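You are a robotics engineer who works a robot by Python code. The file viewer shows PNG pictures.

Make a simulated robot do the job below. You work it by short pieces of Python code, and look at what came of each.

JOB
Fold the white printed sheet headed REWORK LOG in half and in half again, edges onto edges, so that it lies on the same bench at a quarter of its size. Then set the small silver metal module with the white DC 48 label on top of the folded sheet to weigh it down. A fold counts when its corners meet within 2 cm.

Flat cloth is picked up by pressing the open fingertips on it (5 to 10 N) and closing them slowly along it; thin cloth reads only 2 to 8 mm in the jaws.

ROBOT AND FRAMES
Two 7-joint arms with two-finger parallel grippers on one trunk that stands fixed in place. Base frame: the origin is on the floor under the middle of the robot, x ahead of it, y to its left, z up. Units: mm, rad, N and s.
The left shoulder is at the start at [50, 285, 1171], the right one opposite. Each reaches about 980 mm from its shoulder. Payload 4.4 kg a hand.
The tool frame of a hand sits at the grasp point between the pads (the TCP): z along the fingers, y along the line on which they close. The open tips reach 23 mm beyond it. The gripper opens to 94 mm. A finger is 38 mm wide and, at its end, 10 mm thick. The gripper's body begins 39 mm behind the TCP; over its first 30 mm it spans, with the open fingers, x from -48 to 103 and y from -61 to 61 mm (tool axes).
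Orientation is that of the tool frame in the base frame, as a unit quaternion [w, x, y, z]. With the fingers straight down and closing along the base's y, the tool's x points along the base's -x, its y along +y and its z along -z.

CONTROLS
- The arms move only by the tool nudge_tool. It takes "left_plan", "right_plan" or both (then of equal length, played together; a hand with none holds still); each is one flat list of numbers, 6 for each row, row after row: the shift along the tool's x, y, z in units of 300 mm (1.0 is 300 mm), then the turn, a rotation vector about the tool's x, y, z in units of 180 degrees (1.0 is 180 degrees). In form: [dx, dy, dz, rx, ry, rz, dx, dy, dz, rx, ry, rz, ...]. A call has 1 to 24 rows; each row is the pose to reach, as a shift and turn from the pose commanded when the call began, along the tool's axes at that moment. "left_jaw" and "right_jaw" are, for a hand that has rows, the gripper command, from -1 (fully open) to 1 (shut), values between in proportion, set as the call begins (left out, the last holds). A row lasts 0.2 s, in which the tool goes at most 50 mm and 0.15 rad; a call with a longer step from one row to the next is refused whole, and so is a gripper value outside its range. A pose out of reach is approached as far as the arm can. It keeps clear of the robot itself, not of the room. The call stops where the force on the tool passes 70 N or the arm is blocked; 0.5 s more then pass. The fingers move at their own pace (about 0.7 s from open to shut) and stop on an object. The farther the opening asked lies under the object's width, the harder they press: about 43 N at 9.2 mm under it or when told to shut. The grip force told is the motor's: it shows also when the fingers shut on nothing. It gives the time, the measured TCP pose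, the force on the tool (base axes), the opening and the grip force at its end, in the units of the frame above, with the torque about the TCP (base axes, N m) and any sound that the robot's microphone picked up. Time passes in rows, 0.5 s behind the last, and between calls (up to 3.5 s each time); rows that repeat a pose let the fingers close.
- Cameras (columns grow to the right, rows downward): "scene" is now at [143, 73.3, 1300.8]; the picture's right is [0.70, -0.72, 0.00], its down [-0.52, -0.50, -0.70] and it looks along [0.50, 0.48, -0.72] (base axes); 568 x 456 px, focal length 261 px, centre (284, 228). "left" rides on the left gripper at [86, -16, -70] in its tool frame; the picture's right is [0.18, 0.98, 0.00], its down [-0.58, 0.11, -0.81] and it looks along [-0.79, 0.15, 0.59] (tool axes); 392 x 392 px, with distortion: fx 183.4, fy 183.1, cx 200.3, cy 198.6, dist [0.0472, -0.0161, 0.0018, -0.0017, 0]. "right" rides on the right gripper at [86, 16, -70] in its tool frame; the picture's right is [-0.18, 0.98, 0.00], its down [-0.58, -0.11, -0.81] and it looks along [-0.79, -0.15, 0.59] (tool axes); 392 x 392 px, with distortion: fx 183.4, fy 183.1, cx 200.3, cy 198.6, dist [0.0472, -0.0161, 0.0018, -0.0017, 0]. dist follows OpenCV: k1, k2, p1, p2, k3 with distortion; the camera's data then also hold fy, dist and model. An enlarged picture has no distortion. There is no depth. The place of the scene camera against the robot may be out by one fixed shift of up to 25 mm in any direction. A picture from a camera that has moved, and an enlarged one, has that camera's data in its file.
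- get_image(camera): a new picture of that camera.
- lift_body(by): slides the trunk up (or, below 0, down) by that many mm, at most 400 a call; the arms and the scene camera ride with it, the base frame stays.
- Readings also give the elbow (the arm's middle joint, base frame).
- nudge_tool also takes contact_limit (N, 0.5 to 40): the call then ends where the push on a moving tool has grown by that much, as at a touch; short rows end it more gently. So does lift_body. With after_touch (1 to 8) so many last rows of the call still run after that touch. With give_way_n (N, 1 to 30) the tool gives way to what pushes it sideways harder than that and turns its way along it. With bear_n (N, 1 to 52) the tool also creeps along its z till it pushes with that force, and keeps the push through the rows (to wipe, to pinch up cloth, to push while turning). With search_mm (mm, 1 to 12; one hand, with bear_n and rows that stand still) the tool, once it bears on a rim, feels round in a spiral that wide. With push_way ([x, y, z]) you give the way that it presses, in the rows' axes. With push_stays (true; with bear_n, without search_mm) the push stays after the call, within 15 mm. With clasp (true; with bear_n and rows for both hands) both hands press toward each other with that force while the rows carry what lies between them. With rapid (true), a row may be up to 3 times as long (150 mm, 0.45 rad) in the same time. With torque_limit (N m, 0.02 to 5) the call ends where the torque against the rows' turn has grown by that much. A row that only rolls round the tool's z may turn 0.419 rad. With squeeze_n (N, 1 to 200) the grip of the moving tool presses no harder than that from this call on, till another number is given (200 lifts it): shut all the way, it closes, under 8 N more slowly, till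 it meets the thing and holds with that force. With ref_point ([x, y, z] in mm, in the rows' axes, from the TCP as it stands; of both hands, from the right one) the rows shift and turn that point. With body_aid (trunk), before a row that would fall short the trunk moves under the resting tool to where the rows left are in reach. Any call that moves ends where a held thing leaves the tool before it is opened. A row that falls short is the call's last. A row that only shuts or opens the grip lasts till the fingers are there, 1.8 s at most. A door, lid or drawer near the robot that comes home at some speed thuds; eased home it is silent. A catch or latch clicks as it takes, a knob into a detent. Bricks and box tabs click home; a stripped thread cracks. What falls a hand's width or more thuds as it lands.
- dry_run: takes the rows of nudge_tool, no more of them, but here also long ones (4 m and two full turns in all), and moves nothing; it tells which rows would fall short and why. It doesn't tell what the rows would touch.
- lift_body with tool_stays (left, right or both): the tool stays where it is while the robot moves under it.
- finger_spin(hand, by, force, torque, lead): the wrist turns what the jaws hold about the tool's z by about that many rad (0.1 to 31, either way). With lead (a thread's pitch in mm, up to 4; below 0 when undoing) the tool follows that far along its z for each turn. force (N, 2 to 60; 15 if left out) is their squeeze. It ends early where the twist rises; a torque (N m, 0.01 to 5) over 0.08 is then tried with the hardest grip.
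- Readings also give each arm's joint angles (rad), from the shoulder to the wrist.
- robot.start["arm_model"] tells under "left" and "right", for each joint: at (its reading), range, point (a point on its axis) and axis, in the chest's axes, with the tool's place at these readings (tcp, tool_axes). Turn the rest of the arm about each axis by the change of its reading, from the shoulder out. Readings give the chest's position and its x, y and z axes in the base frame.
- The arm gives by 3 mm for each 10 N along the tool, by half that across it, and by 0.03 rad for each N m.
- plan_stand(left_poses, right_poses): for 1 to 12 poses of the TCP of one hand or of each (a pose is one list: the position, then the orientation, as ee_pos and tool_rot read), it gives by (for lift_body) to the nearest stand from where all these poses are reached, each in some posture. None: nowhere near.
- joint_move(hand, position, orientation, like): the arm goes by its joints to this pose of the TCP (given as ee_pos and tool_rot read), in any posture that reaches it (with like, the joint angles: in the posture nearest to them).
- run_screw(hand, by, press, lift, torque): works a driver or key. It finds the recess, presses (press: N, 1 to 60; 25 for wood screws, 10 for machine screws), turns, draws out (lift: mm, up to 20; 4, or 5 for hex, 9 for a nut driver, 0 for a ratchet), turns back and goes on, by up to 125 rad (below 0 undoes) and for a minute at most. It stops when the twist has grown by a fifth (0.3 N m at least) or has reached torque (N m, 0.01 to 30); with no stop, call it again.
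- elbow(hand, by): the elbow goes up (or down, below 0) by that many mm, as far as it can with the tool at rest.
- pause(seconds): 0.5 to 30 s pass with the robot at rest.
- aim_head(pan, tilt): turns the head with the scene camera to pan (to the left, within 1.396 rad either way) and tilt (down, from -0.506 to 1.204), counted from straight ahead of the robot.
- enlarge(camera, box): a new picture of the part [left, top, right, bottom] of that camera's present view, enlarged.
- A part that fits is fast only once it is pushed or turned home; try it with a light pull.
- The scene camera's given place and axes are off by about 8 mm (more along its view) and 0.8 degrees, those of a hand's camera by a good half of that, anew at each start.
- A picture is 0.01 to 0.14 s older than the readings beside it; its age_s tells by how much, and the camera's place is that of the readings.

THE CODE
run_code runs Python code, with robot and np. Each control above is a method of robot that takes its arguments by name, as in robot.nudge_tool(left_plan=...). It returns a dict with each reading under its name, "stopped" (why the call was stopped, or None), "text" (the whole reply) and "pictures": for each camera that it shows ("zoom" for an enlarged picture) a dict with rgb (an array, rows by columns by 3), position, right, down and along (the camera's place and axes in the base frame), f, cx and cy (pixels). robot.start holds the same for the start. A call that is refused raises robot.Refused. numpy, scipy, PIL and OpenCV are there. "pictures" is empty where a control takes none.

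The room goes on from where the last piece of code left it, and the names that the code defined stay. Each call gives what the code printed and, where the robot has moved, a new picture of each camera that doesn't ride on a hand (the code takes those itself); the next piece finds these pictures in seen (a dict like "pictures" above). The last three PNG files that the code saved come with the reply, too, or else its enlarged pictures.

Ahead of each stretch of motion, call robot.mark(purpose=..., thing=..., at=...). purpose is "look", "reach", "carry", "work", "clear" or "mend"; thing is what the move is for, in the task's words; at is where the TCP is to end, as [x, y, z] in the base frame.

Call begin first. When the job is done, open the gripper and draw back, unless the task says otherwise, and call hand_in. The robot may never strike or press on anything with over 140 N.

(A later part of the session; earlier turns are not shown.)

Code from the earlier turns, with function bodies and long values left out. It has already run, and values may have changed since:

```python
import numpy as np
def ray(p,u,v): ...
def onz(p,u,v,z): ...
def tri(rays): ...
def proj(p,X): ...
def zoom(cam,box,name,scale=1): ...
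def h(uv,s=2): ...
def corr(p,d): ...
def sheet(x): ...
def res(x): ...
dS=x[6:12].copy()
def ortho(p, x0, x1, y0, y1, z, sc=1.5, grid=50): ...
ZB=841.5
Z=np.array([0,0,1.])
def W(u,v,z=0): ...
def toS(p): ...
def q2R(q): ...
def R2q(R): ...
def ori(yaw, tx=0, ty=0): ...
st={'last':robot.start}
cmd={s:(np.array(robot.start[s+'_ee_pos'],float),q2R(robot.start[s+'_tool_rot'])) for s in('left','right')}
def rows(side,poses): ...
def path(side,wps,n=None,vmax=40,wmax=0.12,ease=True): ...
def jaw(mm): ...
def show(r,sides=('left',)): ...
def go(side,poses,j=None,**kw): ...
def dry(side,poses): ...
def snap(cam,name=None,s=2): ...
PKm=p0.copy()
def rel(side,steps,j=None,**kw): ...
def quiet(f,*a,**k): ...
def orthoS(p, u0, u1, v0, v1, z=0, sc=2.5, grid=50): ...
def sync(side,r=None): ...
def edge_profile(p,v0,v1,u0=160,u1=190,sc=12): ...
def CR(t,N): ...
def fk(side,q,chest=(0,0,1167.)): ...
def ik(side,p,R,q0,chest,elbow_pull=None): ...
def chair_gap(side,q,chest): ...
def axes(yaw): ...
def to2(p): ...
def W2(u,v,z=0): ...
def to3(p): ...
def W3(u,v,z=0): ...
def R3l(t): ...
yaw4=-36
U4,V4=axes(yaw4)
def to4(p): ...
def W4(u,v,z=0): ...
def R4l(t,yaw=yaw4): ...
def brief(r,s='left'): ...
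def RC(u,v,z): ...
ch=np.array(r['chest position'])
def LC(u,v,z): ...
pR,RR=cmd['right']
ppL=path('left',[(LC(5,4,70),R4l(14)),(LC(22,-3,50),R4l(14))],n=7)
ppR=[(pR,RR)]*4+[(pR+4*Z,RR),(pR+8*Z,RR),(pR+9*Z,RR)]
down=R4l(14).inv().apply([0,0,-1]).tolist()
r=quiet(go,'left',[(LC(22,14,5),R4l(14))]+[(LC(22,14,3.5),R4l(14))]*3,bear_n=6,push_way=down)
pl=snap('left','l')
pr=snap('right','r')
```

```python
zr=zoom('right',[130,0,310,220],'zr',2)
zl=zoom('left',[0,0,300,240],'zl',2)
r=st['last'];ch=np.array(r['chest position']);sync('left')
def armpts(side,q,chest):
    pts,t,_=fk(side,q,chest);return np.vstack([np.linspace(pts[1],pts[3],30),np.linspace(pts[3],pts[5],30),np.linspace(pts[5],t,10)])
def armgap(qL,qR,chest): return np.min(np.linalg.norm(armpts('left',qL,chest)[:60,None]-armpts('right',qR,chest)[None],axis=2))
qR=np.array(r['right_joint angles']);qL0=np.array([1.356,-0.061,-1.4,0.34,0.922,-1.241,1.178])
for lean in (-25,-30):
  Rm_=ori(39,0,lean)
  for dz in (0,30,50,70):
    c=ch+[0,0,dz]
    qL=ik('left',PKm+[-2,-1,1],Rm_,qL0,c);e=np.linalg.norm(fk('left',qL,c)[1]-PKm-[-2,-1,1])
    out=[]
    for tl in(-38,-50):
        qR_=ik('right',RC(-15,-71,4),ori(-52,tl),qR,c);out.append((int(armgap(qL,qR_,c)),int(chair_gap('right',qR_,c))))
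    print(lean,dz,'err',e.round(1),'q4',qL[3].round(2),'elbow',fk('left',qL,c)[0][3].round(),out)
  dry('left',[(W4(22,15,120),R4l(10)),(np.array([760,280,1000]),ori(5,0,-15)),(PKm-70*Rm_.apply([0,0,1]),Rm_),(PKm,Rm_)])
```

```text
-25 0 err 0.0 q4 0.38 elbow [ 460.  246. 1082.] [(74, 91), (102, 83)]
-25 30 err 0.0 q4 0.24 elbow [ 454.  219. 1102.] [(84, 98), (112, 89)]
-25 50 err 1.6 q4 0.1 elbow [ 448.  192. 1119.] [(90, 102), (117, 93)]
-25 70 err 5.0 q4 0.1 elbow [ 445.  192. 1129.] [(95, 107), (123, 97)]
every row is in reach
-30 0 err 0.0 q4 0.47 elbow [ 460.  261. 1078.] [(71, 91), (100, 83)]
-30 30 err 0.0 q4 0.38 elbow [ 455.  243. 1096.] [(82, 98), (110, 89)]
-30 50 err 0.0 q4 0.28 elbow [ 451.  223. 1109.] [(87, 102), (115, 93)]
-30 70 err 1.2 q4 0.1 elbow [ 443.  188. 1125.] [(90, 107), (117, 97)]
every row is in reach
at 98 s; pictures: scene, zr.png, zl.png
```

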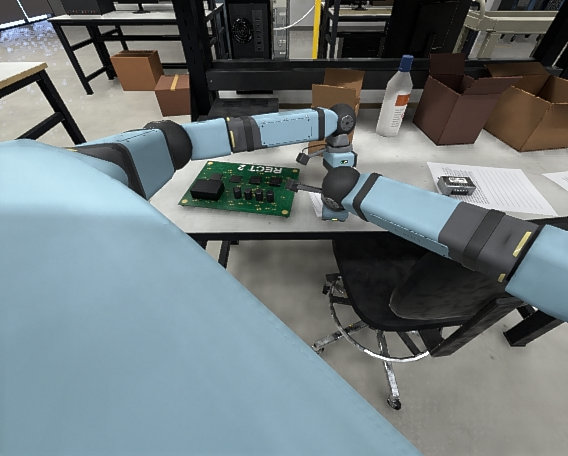

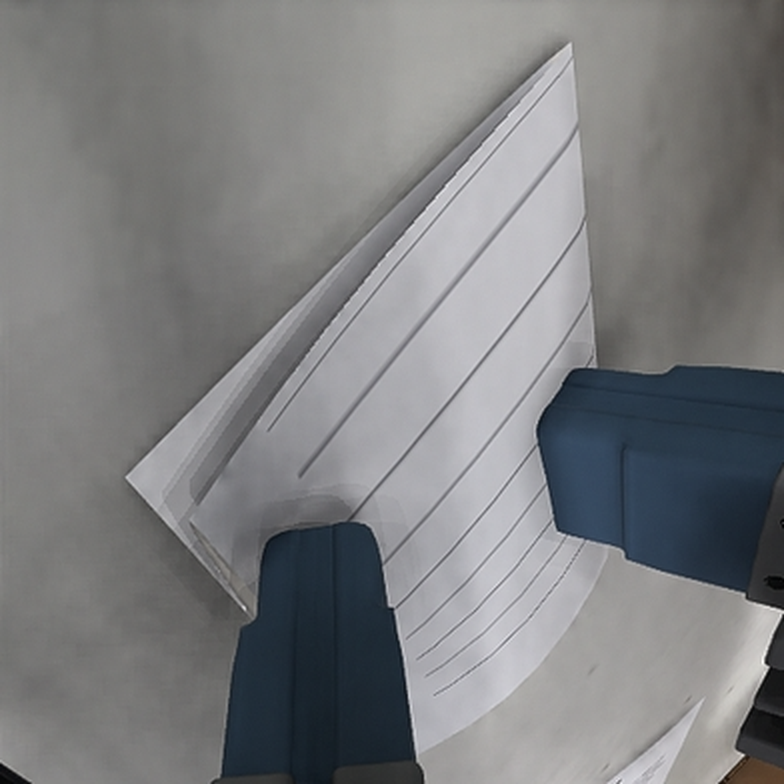

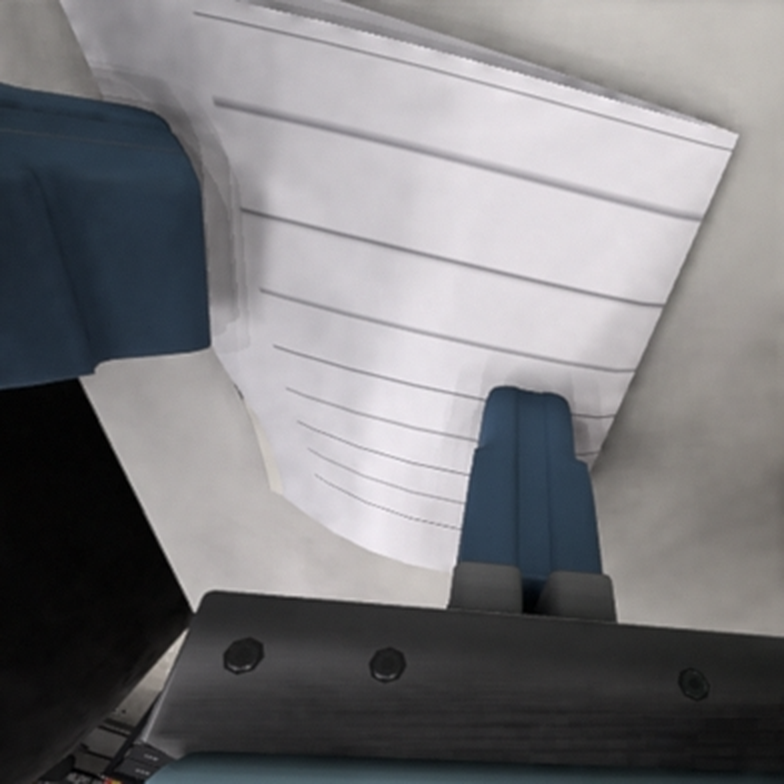

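```python
print('bottom corner',to4(onz(zr,*h((126,477)),ZB)).round(1),'top corner',to4(onz(zr,*h((191,521)),ZB+9)).round(1),'crease corner',to4(tri([ray(zr,*h((571,42))),ray(zl,*h((738,135)))])[0]).round(1))
print('open corner',to4(onz(zl,*h((272,490)),ZB+2)).round(1))
robot.mark(purpose='work',thing='REWORK LOG sheet: hold the folded packet, with room for the left arm',at=W4(-17,-80,24).tolist())
r=robot.lift_body(by=30,tool_stays='both');st['last']=r;brief(r,'left');brief(r,'right');print(r['chest position'])
sync('left');sync('right')
pr=snap('right','r')
```

```text
bottom corner [-44.7 -78.5   0. ] top corner [-36.7 -76.2   9. ] crease corner [-44.3  26.1   0.2]
open corner [ 89.1 -80.4   2. ]
>> left uvz [21.9 11.3 31.2] F [ 0.06 -0.08  4.  ] T [-0.054  0.023 -0.03 ] open 0.0 33.5 stop None elbow z 1051.9
>> right uvz [-17.7 -78.9  35.4] F [ 0.4  -0.21  1.  ] T [-0.015 -0.048 -0.01 ] open 0.0 34.0 stop None elbow z 1091.4
[0.4, -0.6, 1194.0]
at 99 s; pictures: scene, r.png
```

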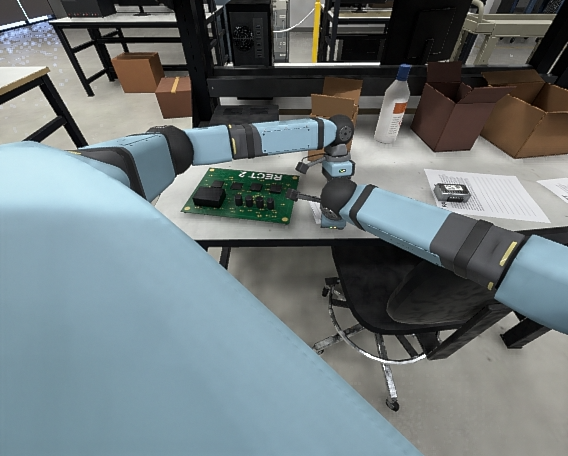

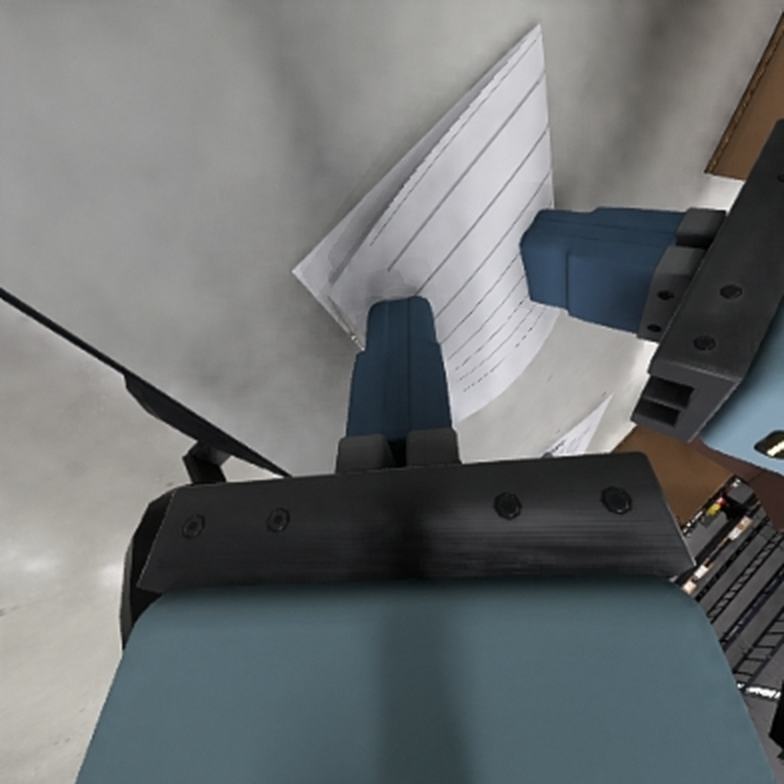

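```python
yr=-50;Ur,Vr=axes(yr);Rr5=ori(yr,-52)
def RC5(u,v,z): return W4(u,v,z)-13.2*Vr+20.5*Z
r=quiet(go,'right',path('right',[(RC5(-20,-64,14),ori(yr,-48)),(RC5(-20,-63,8),Rr5)],n=5))
down=Rr5.inv().apply([0,0,-1]).tolist()
r=quiet(go,'right',[(RC5(-20,-63,5.5),Rr5)]+[(RC5(-20,-63,4.5),Rr5)]*3,bear_n=4,push_way=down,push_stays=True)
ch=np.array(r['chest position']);qR=np.array(r['right_joint angles'])
print('chair gap',chair_gap('right',qR,ch),fk('right',qR,ch)[0][[3,5]].round())
pl=snap('left','l');pr=snap('right','r')
```

```text
>> right uvz [-21.7 -75.6  28.4] F [ 0.6  -1.17  1.2 ] T [-0.007 -0.042 -0.03 ] open 0.0 33.2 stop None elbow z 1078.5
>> right uvz [-22.4 -75.5  25.8] F [0.58 0.22 1.38] T [0.049 0.035 0.03 ] open 0.0 33.1 stop None elbow z 1071.3
chair gap 87.83551085048909 [[ 420. -126. 1074.]
 [ 454.  259.  967.]]
at 101 s; pictures: scene, l.png, r.png
```

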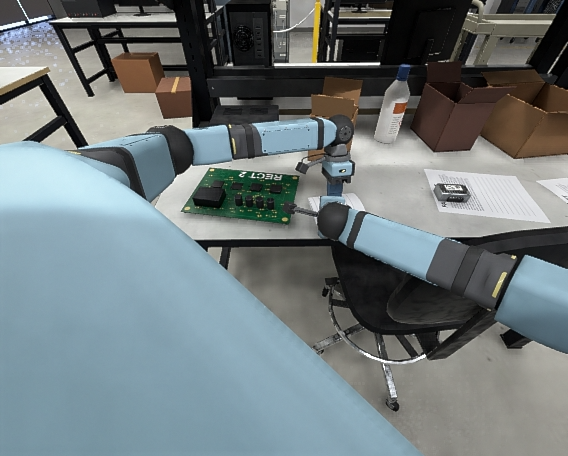

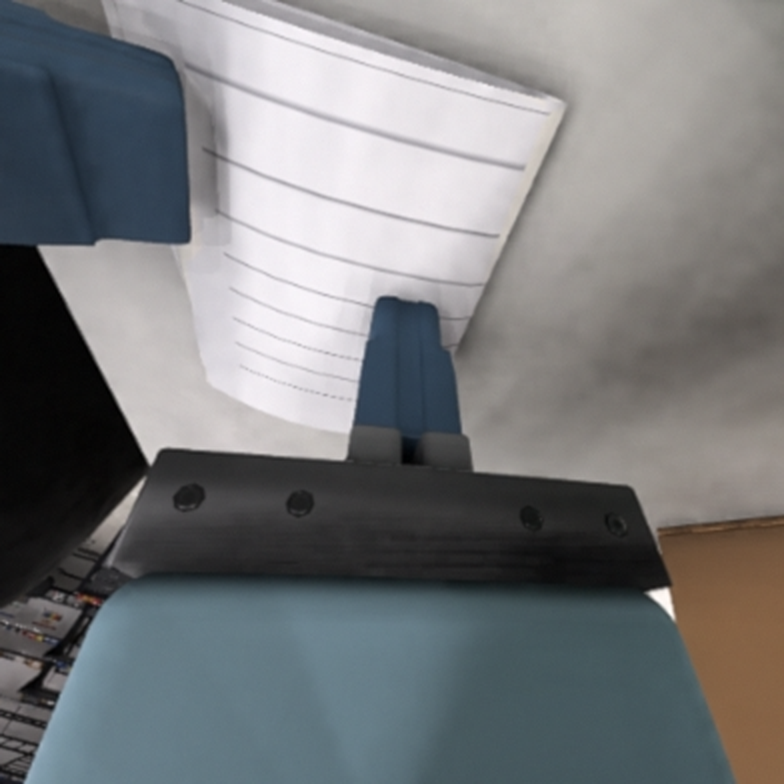

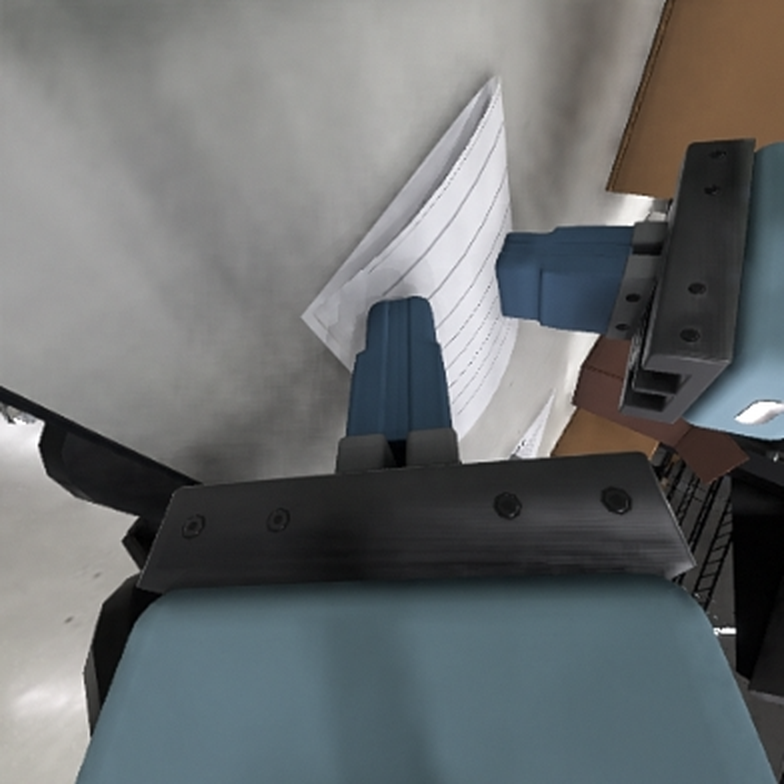

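```python
Rm=ori(39,0,-28);zt=Rm.apply([0,0,1])
G2=np.array([883.0,146.5,876.0])
robot.mark(purpose='reach',thing='DC 48 module',at=G2.tolist())
sync('left')
r=quiet(go,'left',path('left',[(W4(24,13,60),R4l(14)),(W4(55,8,115),ori(-26,0,-5))],vmax=22))
brief(r,'right')
pl=snap('left','l');pr=snap('right','r')
ch=np.array(r['chest position']);qR=np.array(r['right_joint angles']);q=np.array(r['left_joint angles'])
wpsM=[(np.array([790,245,985.]),ori(15,0,-20)),(G2-70*zt,Rm)]
pp=path('left',wpsM)
for p,R in pp[1::2]+[(G2,Rm)]:
    q=ik('left',p,R,q,ch);print(p.round(),'elbow',fk('left',q,ch)[0][3].round(),'arm gap',round(armgap(q,qR,ch)),q.round(2))
dry('left',pp+[(G2,Rm)])
```

```text
>> left uvz [ 55.3   7.  113.5] F [-0.01 -0.5   0.7 ] T [-0.008 -0.006  0.   ] open 0.0 33.9 stop None elbow z 1080.8
>> right uvz [-21.8 -76.5  24.6] F [ 0.01 -0.36  4.  ] T [ 0.039  0.065 -0.01 ] open 0.0 33.3 stop None elbow z 1074.3
[685. 351. 968.] elbow [ 333.  575. 1084.] arm gap 240 [ 1.16  0.8  -1.12  1.52  1.23 -1.58  0.29]
[718. 325. 979.] elbow [ 358.  548. 1084.] arm gap 233 [ 1.19  0.72 -1.12  1.45  1.15 -1.56  0.48]
[750. 293. 984.] elbow [ 383.  515. 1083.] arm gap 219 [ 1.21  0.62 -1.12  1.37  1.05 -1.54  0.67]
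[782. 256. 985.] elbow [ 408.  474. 1083.] arm gap 200 [ 1.24  0.51 -1.14  1.27  0.95 -1.52  0.87]
[812. 213. 979.] elbow [ 432.  420. 1085.] arm gap 175 [ 1.26  0.37 -1.17  1.12  0.84 -1.51  1.05]
[842. 159. 955.] elbow [ 452.  344. 1088.] arm gap 140 [ 1.29  0.19 -1.21  0.89  0.73 -1.47  1.23]
[857. 126. 938.] elbow [ 457.  287. 1093.] arm gap 127 [ 1.3   0.05 -1.23  0.69  0.68 -1.43  1.31]
[883. 146. 876.] elbow [ 453.  232. 1089.] arm gap 107 [ 1.29 -0.08 -1.23  0.32  0.69 -1.2   1.19]
every row is in reach
at 103 s; pictures: scene, l.png, r.png
```

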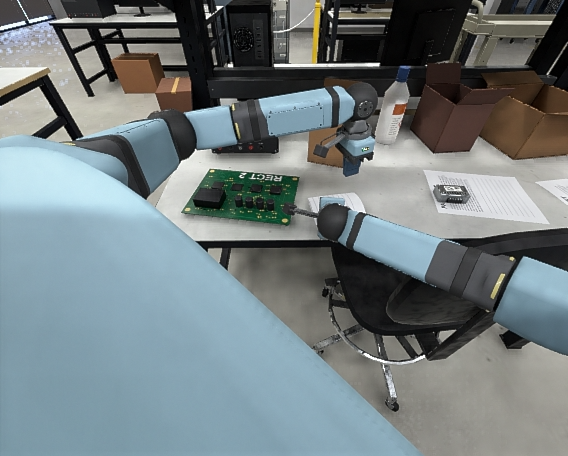

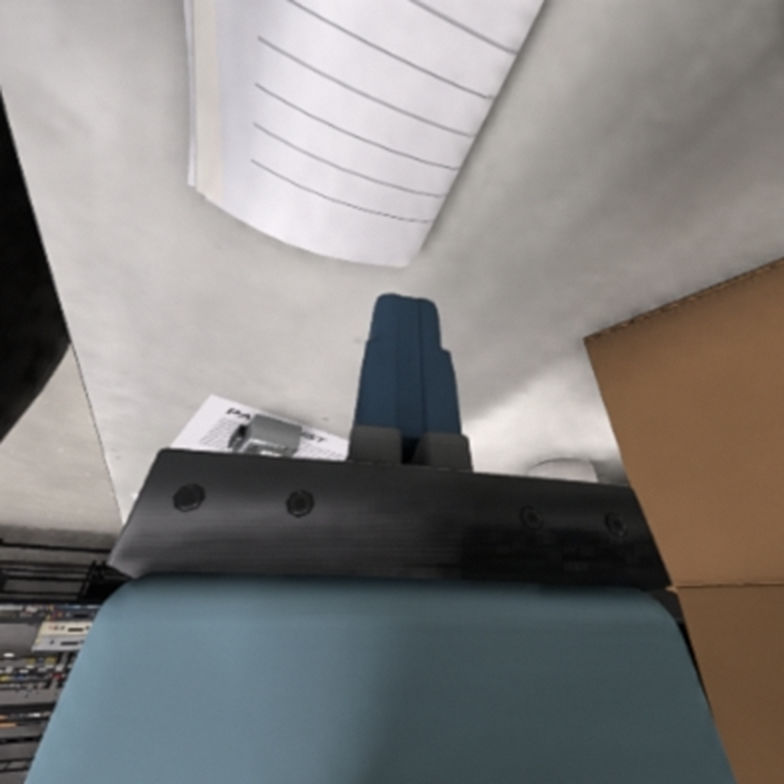

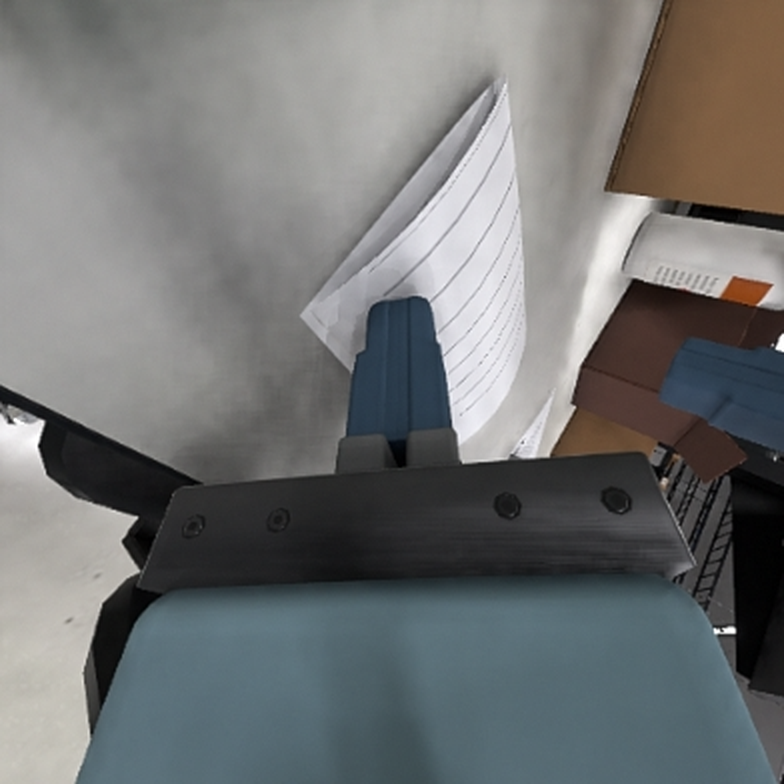

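```python
r=quiet(go,'left',pp,-1)
brief(r,'right')
ch=np.array(r['chest position']);print(ch,'arm gap',armgap(r['left_joint angles'],r['right_joint angles'],ch),r['left_elbow'])
pl=snap('left','l');pr=snap('right','r')
zl2=zoom('left',[100,20,300,220],'zl',2)
```

```text
>> left uvz [352.3 -71.3  91.1] F [ 0.48 -0.15 -0.1 ] T [ 0.004 -0.022 -0.02 ] open 94.0 0.0 stop None elbow z 1087.6
>> right uvz [-21.9 -76.5  25. ] F [0.18 0.26 3.1 ] T [0.038 0.015 0.01 ] open 0.0 33.6 stop None elbow z 1075.4
[ 8.0000e-01 -1.2000e+00  1.1963e+03] arm gap 122.27142140403889 [453.7, 284.4, 1087.6]
at 107 s; pictures: scene, l.png, r.png, zl.png
```

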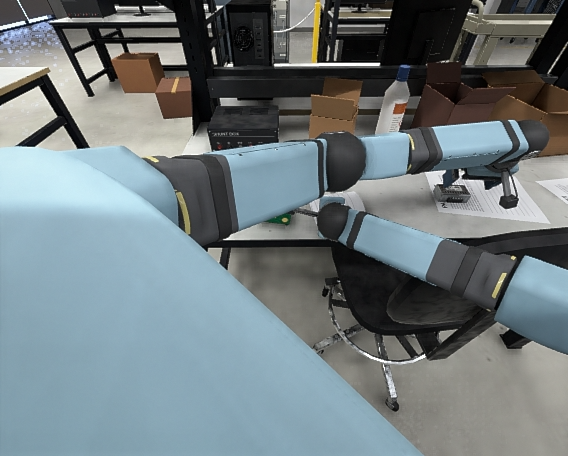

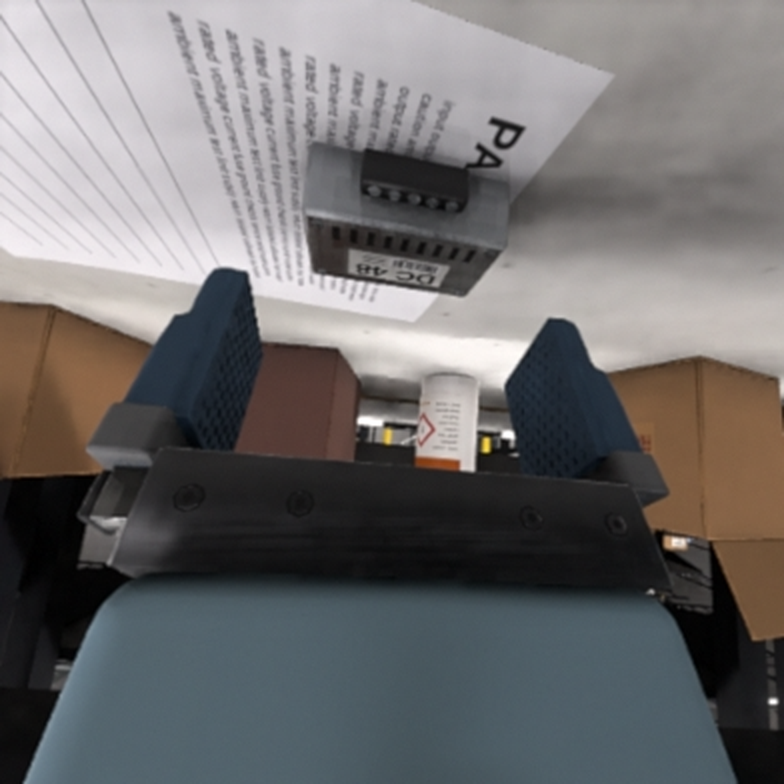

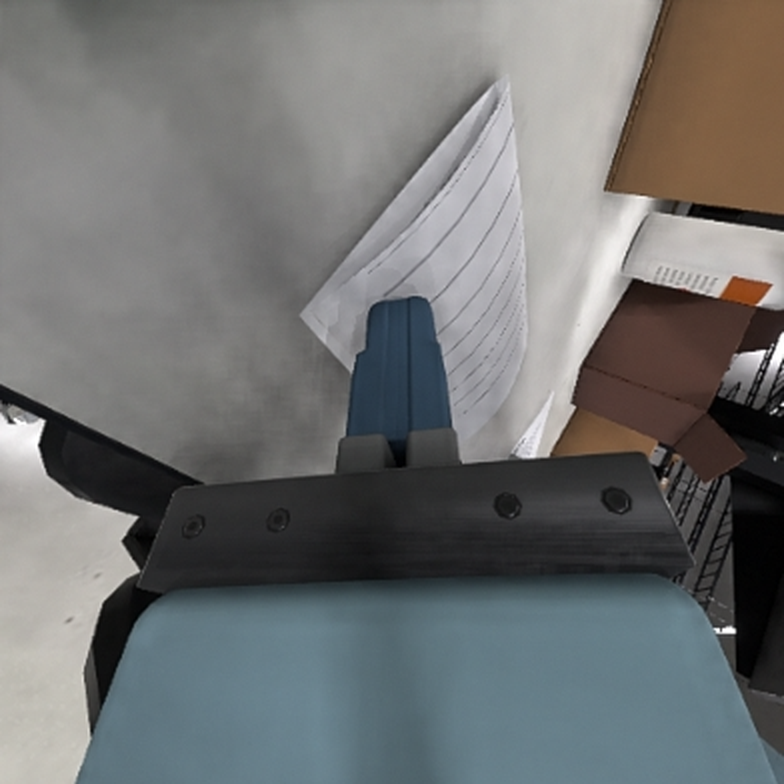

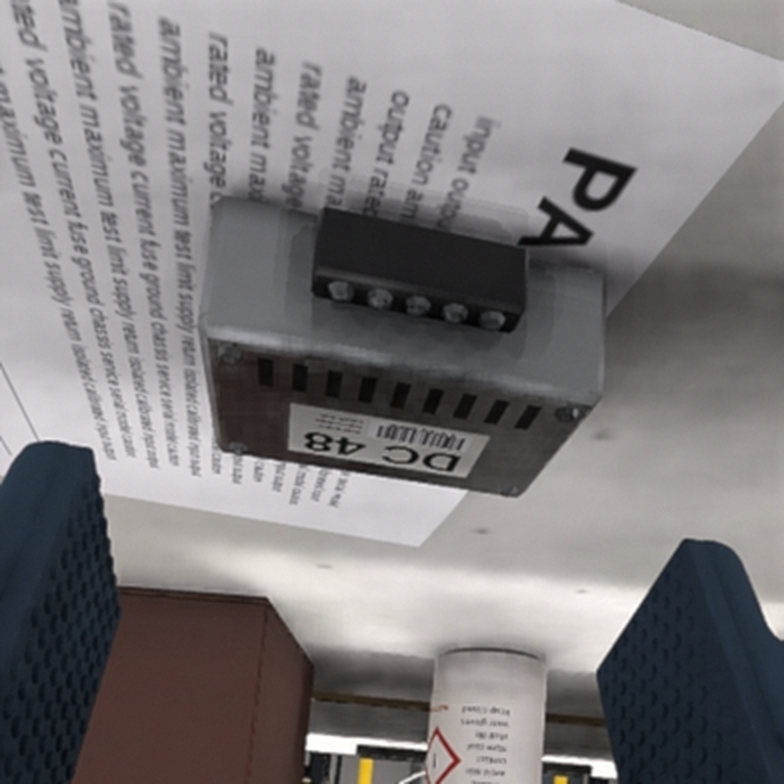

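```python
T=np.array([onz(zl2,*h(uv),ZB+32) for uv in[(567,413),(231,353),(237,449),(509,489)]]);print(T.round(1),T.mean(0).round(1))
print([onz(zl2,*h(uv),ZB).round(1) for uv in[(212,197),(606,270)]])
r=robot.elbow(hand='left',by=85);st['last']=r;brief(r,'left');sync('left')
ch=np.array(r['chest position']);print('arm gap',armgap(r['left_joint angles'],r['right_joint angles'],ch),r['left_elbow'],r['left_joint angles'])
q=ik('left',G2,Rm,np.array(r['left_joint angles']),ch);print(fk('left',q,ch)[0][3].round(),armgap(q,r['right_joint angles'],ch))
```

```text
[[852.6 162.2 873.5]
 [893.9 110.9 873.5]
 [924.  134.5 873.5]
 [880.9 185.3 873.5]] [887.8 148.2 873.5]
[array([899.4, 105.8, 841.5]), array([847.6, 166.1, 841.5])]
>> left uvz [351.3 -70.6  90.1] F [-0.59  0.81  0.6 ] T [0.022 0.004 0.   ] open 94.0 0.1 stop None elbow z 1165.3
arm gap 191.14888015582684 [467.9, 284.8, 1165.3] [1.506, 0.049, -1.876, 0.677, 1.274, -1.227, 1.443]
[ 457.  226. 1116.] 130.86720015182632
at 108 s; pictures: scene
```

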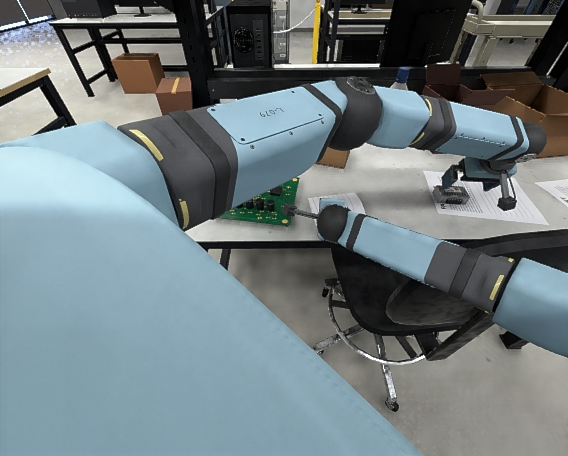

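```python
Rm=ori(40,0,-28);zt=Rm.apply([0,0,1]);G2=np.array([882.3,144.3,875.5])
robot.mark(purpose='reach',thing='DC 48 module',at=G2.tolist())
r=quiet(go,'left',path('left',[(G2,Rm)],n=6))
ch=np.array(r['chest position']);print(r['left_ee_pos'],'arm gap',armgap(r['left_joint angles'],r['right_joint angles'],ch));brief(r,'right')
if np.linalg.norm(np.array(r['left_ee_pos'])-G2)<4 and not r['stopped']:
    r=quiet(go,'left',[(G2,Rm)],1,squeeze_n=22)
pl=snap('left','l')
# plan the carry
def cam_pts(p,R): return np.array([p+R.apply(a) for a in [(86,-16,-70),(103,-16,-55),(0,0,-162),(0,55,-55),(0,-55,-55),(-40,0,-100)]])
cart=np.array([[754,575,z] for z in range(841,1001,10)]+[[809,460,z] for z in range(841,1001,10)],float)
cart=np.vstack([cart]+[np.linspace([754,575,z],[809,460,z],12) for z in range(841,1001,10)]+[np.linspace(np.array([755,576,998])*(1-t)+np.array([744,567,1061])*t,np.array([809,462,1000])*(1-t)+np.array([777,452,1067])*t,12) for t in np.linspace(0,1,7)])
Rpl=ori(yaw4-90,0,-28)
PL=W4(25,-18,38)   # TCP at the set-down
wpsC=[(G2+[-22,-6,62],ori(38,0,-28)),(np.array([790,225,975.]),ori(-12,0,-28)),(np.array([705,305,965.]),ori(-72,0,-28)),(PL+14*V4+48*Z,Rpl)]
pp=path('left',wpsC,n=24)
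q=np.array(r['left_joint angles']);qR=np.array(r['right_joint angles'])
pR,RR=np.array(r['right_ee_pos']),q2R(r['right_tool_rot'])
rp=np.array([pR+RR.apply([x,y,z]) for x in(-33,0,33) for y in(-50,-25,0,25,50) for z in(-40,-70,-100)]+[pR+RR.apply([x,y,z]) for x in(-19,0,19) for y in(-10,10) for z in(23,0,-20)])
for p,R in pp[::2]+[pp[-1],(PL,Rpl)]:
    q=ik('left',p,R,q,ch);c=cam_pts(p,R)
    print(p.round(),'arm',round(armgap(q,qR,ch)),'carton',np.linalg.norm(c[:,None]-cart[None],axis=2).min(1).round()[:3],'right hand',np.linalg.norm(c[:,None]-rp[None],axis=2).min().round(),q.round(2))
dry('left',pp)
```

```text
>> left uvz [361.2 -40.8  33.7] F [0.03 0.64 0.3 ] T [-0.03 -0.01 -0.03] open 94.0 0.0 stop None elbow z 1114.9
[882.2, 143.8, 875.2] arm gap 127.47373619833064
>> right uvz [-22.1 -76.4  24.3] F [ 0.75 -0.69  5.  ] T [ 0.068  0.025 -0.05 ] open 0.0 33.6 stop None elbow z 1077.7
>> left uvz [361.9 -38.6  35.5] F [-0.07  0.07 -0.09] T [ 0.014 -0.002  0.   ] open 79.9 20.7 stop None elbow z 1114.9
[875. 141. 899.] arm 157 carton [400. 405. 362.] right hand 289.0 [ 1.43 -0.02 -1.84  0.47  1.26 -1.17  1.33]
[850. 141. 947.] arm 209 carton [391. 396. 351.] right hand 274.0 [ 1.53  0.15 -1.84  0.83  1.24 -1.2   1.37]
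[827. 166. 964.] arm 230 carton [344. 352. 310.] right hand 245.0 [ 1.57  0.31 -1.84  1.08  1.24 -1.11  1.18]
[806. 202. 973.] arm 242 carton [287. 295. 259.] right hand 179.0 [ 1.59  0.46 -1.82  1.24  1.28 -1.02  0.91]
[785. 230. 975.] arm 247 carton [242. 250. 218.] right hand 126.0 [ 1.58  0.58 -1.79  1.34  1.36 -0.94  0.58]
[763. 253. 974.] arm 249 carton [208. 216. 185.] right hand 95.0 [ 1.56  0.68 -1.75  1.4   1.49 -0.9   0.21]
[740. 273. 971.] arm 252 carton [181. 190. 159.] right hand 93.0 [ 1.51  0.76 -1.69  1.43  1.64 -0.92 -0.18]
[718. 293. 967.] arm 256 carton [162. 171. 138.] right hand 115.0 [ 1.47  0.81 -1.63  1.43  1.77 -1.   -0.56]
[696. 313. 963.] arm 261 carton [148. 153. 122.] right hand 105.0 [ 1.44  0.85 -1.59  1.43  1.88 -1.11 -0.9 ]
[675. 333. 954.] arm 263 carton [136. 133. 111.] right hand 100.0 [ 1.41  0.87 -1.57  1.41  1.95 -1.23 -1.21]
[654. 352. 942.] arm 260 carton [121. 115. 104.] right hand 101.0 [ 1.39  0.89 -1.57  1.39  1.98 -1.35 -1.49]
[635. 368. 930.] arm 254 carton [111. 105. 102.] right hand 104.0 [ 1.38  0.9  -1.58  1.38  1.97 -1.45 -1.73]
[632. 371. 928.] arm 252 carton [110. 103. 102.] right hand 105.0 [ 1.37  0.9  -1.58  1.38  1.97 -1.47 -1.77]
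[624. 360. 880.] arm 209 carton [122. 115. 121.] right hand 81.0 [ 1.31  0.88 -1.6   1.38  1.94 -1.39 -1.79]
every row is in reach
at 112 s; pictures: scene, l.png
```

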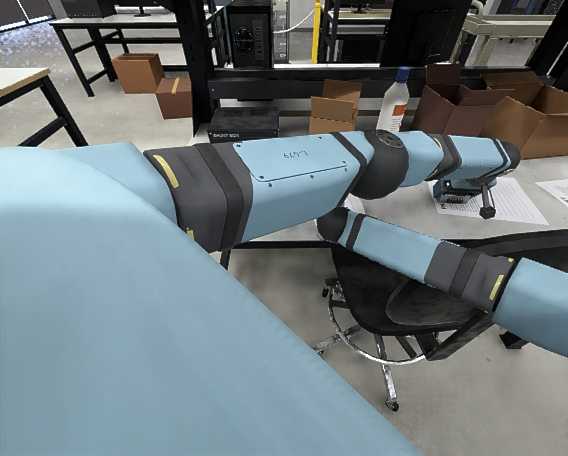

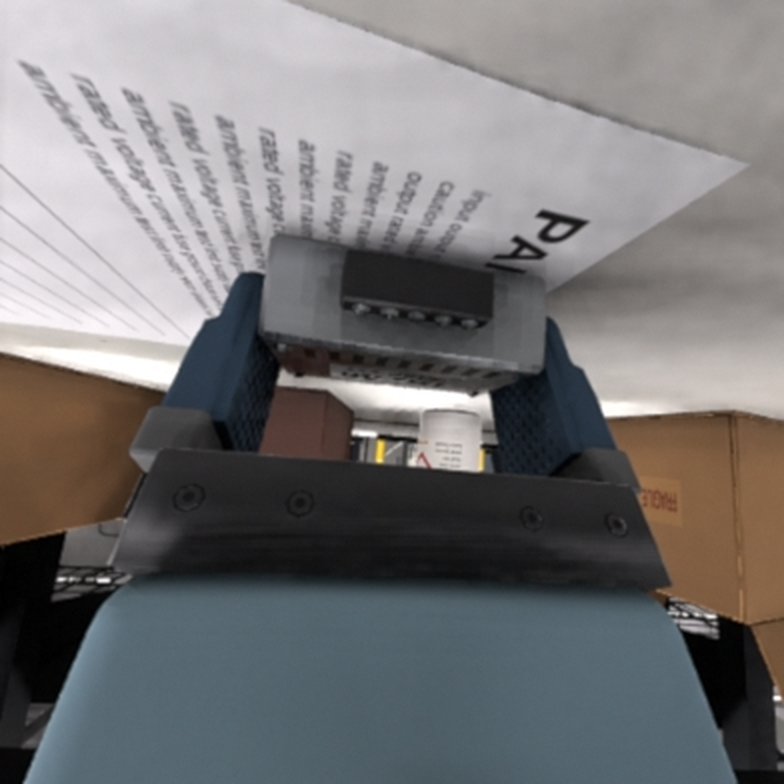

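```python
robot.mark(purpose='carry',thing='DC 48 module, onto the folded sheet',at=PL.tolist())
pp=path('left',wpsC,n=30)
def maxstep(pp):
    a=[cmd['left']]+pp;return max(np.linalg.norm(a[i+1][0]-a[i][0]) for i in range(len(pp))),max((a[i][1].inv()*a[i+1][1]).magnitude() for i in range(len(pp)))
print(maxstep(pp))
r=quiet(go,'left',pp[:7])
if not r['stopped']: r=quiet(go,'left',pp[7:])
brief(r,'right')
pl=snap('left','l');pr=snap('right','r')
```

```text
(np.float64(34.10363559690772), 0.10776484887498873)
>> left uvz [293.6 -51.5 130.3] F [-1.16 -0.1   0.  ] T [-0.02  0.01 -0.01] open 50.0 0.1 stop stopped in row 7 (left hand): the held thing left the tool; the commanded pose is now the measured one elbow z 1209.3
>> right uvz [-22.4 -75.5  25.7] F [-1.08 -0.04  3.4 ] T [ 0.026  0.032 -0.01 ] open 0.0 32.9 stop stopped in row 7 (left hand): the held thing left the tool; the commanded pose is now the measured one elbow z 1075.4
at 116 s; pictures: scene, l.png, r.png
```

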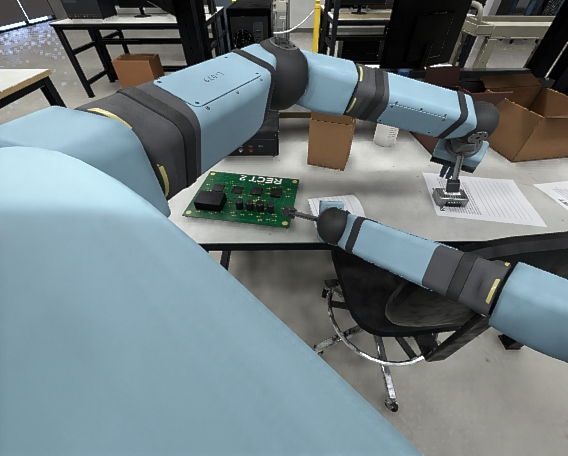

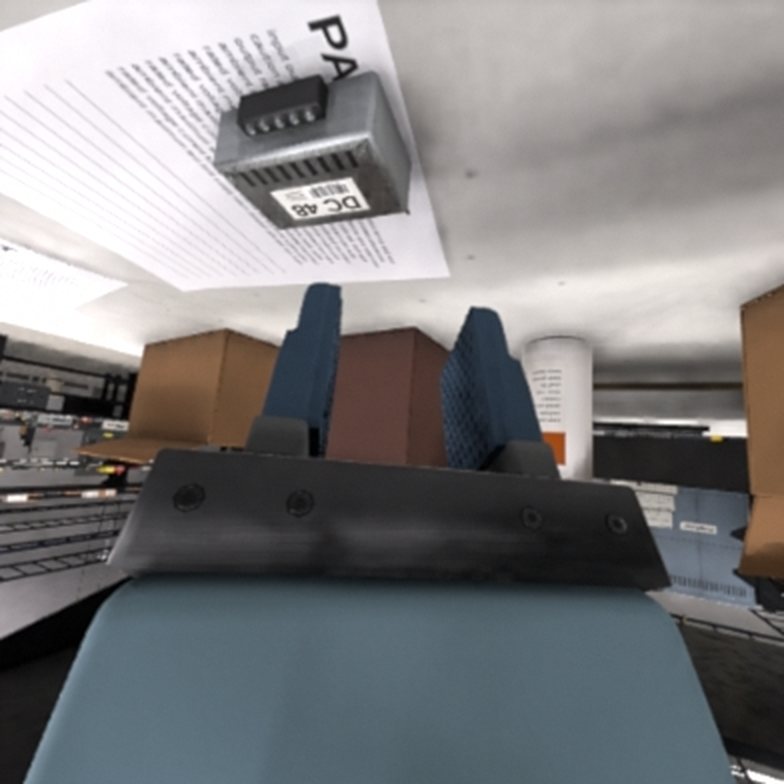

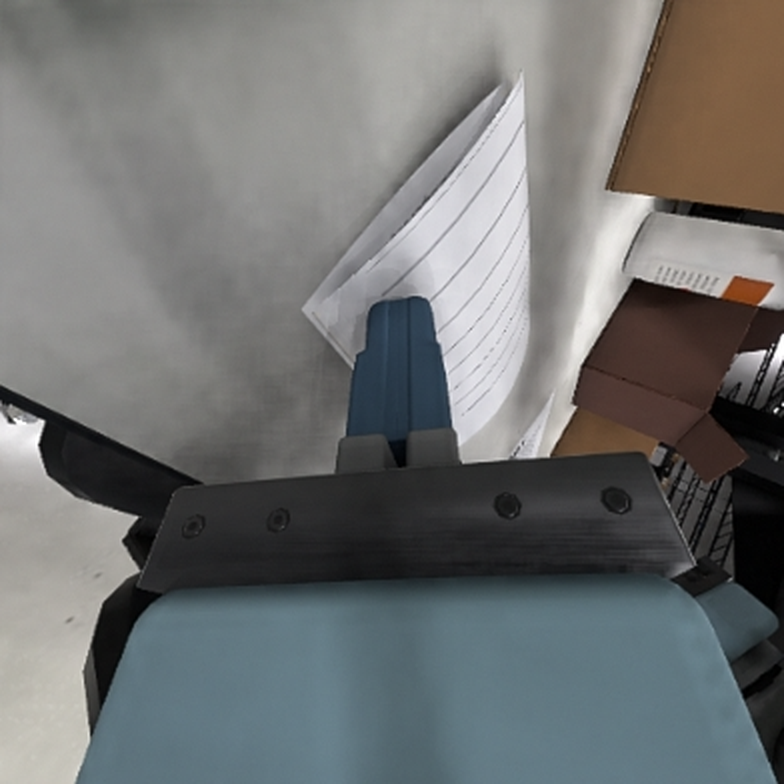

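```python
print(r['text'])
zl2=zoom('left',[90,10,230,150],'zl',2)
zs2=zoom('scene',[410,160,560,235],'zs',2)
```

```text
time_s: 114.3
left_ee_pos: [821.2, 174.9, 971.8]
left_tool_rot: [0.241, -0.088, 0.966, 0.024]
left_force: [-1.0, 0.6, 0.0]
left_torque: [-0.01, 0.02, -0.01]
left_opening: 50.0
left_finger_force: 0.1
left_joint angles: [1.585, 0.358, -1.85, 1.134, 1.253, -1.072, 1.105]
left_elbow: [448.6, 412.3, 1209.3]
right_ee_pos: [551.5, 341.2, 867.2]
right_tool_rot: [0.185, 0.378, 0.816, 0.397]
right_force: [-0.9, 0.6, 3.4]
right_still pressing with: 4
right_torque: [0.04, 0.01, -0.01]
right_opening: 0.0
right_finger_force: 32.9
right_joint angles: [1.241, -0.346, -1.838, 1.105, -2.693, 0.819, -0.272]
right_elbow: [417.1, -127.3, 1075.4]
left joints allow a turn about the tool's z of: [4.014, -1.92]
trunk travel left (down, up): [-293.0, 270.0]
chest position: [0.5, -0.3, 1208.4]
chest axes: [[1.0, 0.0, 0.0004], [0.0, 1.0, 0.0003], [-0.0004, -0.0003, 1.0]]
head pan, tilt: [0.77, 0.801]
stopped in row 7 (left hand): the held thing left the tool; the commanded pose is now the measured one
at 116 s; pictures: zl.png, zs.png
```

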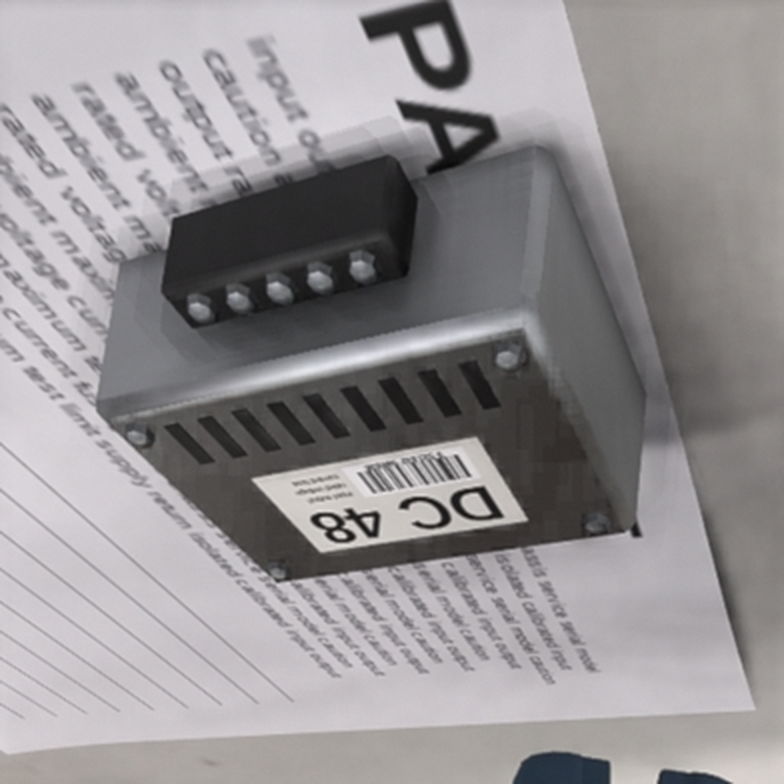

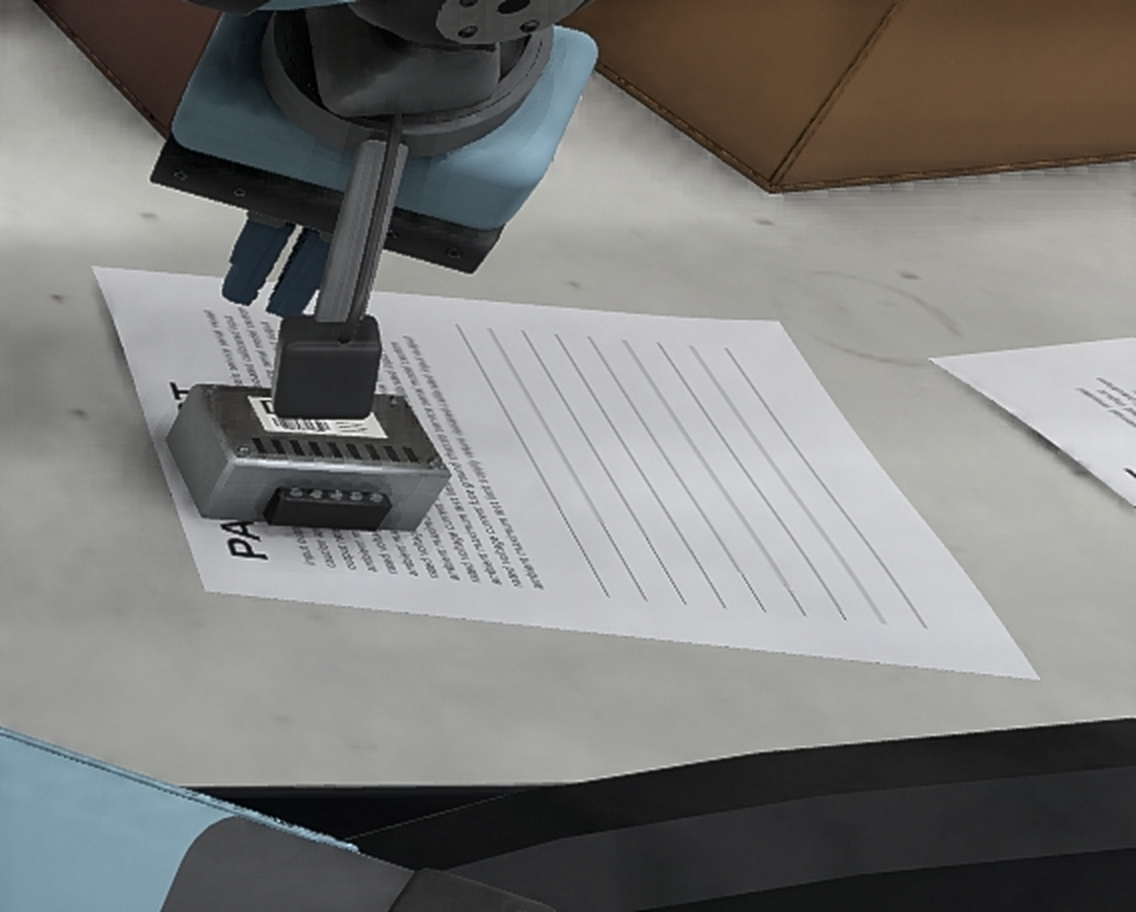

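```python
cs=corr(zs2,dS)
scr=[((509,356),(243,451)),((138,435),(430,466)),((278,571),(395,399)),((596,524),(207,391))]
T=np.array([onz(zl2,*h(a),ZB+32) for a,b in scr]);print(T.round(1),T.mean(0).round(1))
print([(tri([ray(zl2,*h(a)),ray(cs,*h(b))])[0].round(1)) for a,b in scr])
print([onz(zl2,*h(uv),ZB).round(1) for uv in[(119,261),(542,144)]])
d=(T[0]-T[1])+(T[3]-T[2]);ym=np.degrees(np.arctan2(d[1],d[0]))-90;print('yaw',ym)
Mc=T.mean(0);ch=np.array(r['chest position']);qR=np.array(r['right_joint angles'])
for lean in(-24,-26,-28):
    Rm=ori(ym,0,lean);f_=axes(ym)[0]
    G2=np.array([*(Mc-4*f_)[:2],ZB+2+23*np.cos(np.radians(lean))-17*np.sin(np.radians(lean))])
    q=ik('left',G2,Rm,np.array([1.4,-0.05,-1.8,0.35,1.25,-1.15,1.33]),ch)
    print(lean,G2.round(1),np.linalg.norm(fk('left',q,ch)[1]-G2).round(1),q.round(2),armgap(q,qR,ch).round())
    dry('left',[(G2-50*Rm.apply([0,0,1]),Rm),(G2,Rm)])
```

```text
[[852.  162.  873.5]
 [894.5 109.  873.5]
 [924.4 132.3 873.5]
 [881.9 185.4 873.5]] [888.2 147.2 873.5]
[array([854.4, 162.2, 871.3]), array([895.7, 109. , 871.5]), array([920.6, 132.5, 875.5]), array([894.7, 188.7, 863.8])]
[array([896.8, 101.4, 841.5]), array([848.2, 162.8, 841.5])]
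yaw 38.727088309387995
-24 [885.1 144.7 871.4] 3.2 [ 1.34 -0.17 -1.73  0.1   1.29 -1.1   1.09] 117.0
left hand would fall short: row 2 (row 2: the arm is stretched; short by 8.0 mm and 0.0 rad; the last pose is in reach with the trunk moved by -50.0 mm; with body_aid the robot looks for a place from which the rows are in reach)
-26 [885.1 144.7 871.6] 1.5 [ 1.34 -0.18 -1.77  0.1   1.28 -1.09  1.11] 115.0
every row is in reach
-28 [885.1 144.7 871.8] 0.0 [ 1.34 -0.17 -1.79  0.14  1.26 -1.08  1.15] 116.0
every row is in reach
at 116 s; pictures: scene
```

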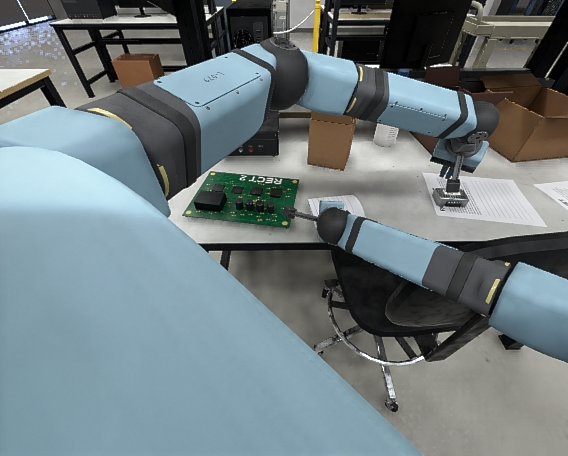

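```python
Rm=ori(38.8,0,-28);zt=Rm.apply([0,0,1]);G2=np.array([883.5,143.5,871.3])
robot.mark(purpose='mend',thing='DC 48 module: grip it anew',at=G2.tolist())
sync('left')
r=quiet(go,'left',path('left',[(G2-48*zt,Rm),(G2,Rm)],n=11),-1)
ch=np.array(r['chest position']);print(r['left_ee_pos'],ch,'arm gap',armgap(r['left_joint angles'],r['right_joint angles'],ch));brief(r,'right')
pl=snap('left','l0')
if np.linalg.norm(np.array(r['left_ee_pos'])-G2)<3.5 and not r['stopped']:
    r=quiet(go,'left',[(G2,Rm)],1,squeeze_n=200);print(r['left_ee_pos'])
pl=snap('left','l')
```

```text
>> left uvz [361.2 -40.1  29.5] F [-0.05 -0.78 -1.2 ] T [-0.023 -0.054  0.02 ] open 94.1 0.1 stop None elbow z 1112.4
[882.6, 144.4, 871.0] [ 6.0000e-01 -5.0000e-01  1.2084e+03] arm gap 126.69750484698336
>> right uvz [-22.4 -75.8  25.7] F [0.01 0.5  3.2 ] T [ 0.049  0.035 -0.02 ] open 0.0 33.4 stop None elbow z 1075.4
>> left uvz [360.3 -39.3  29.4] F [-0.15  0.12 -0.05] T [-0.013 -0.034  0.02 ] open 79.7 42.9 stop None elbow z 1112.9
[882.4, 145.6, 870.9]
at 120 s; pictures: scene, l0.png, l.png
```

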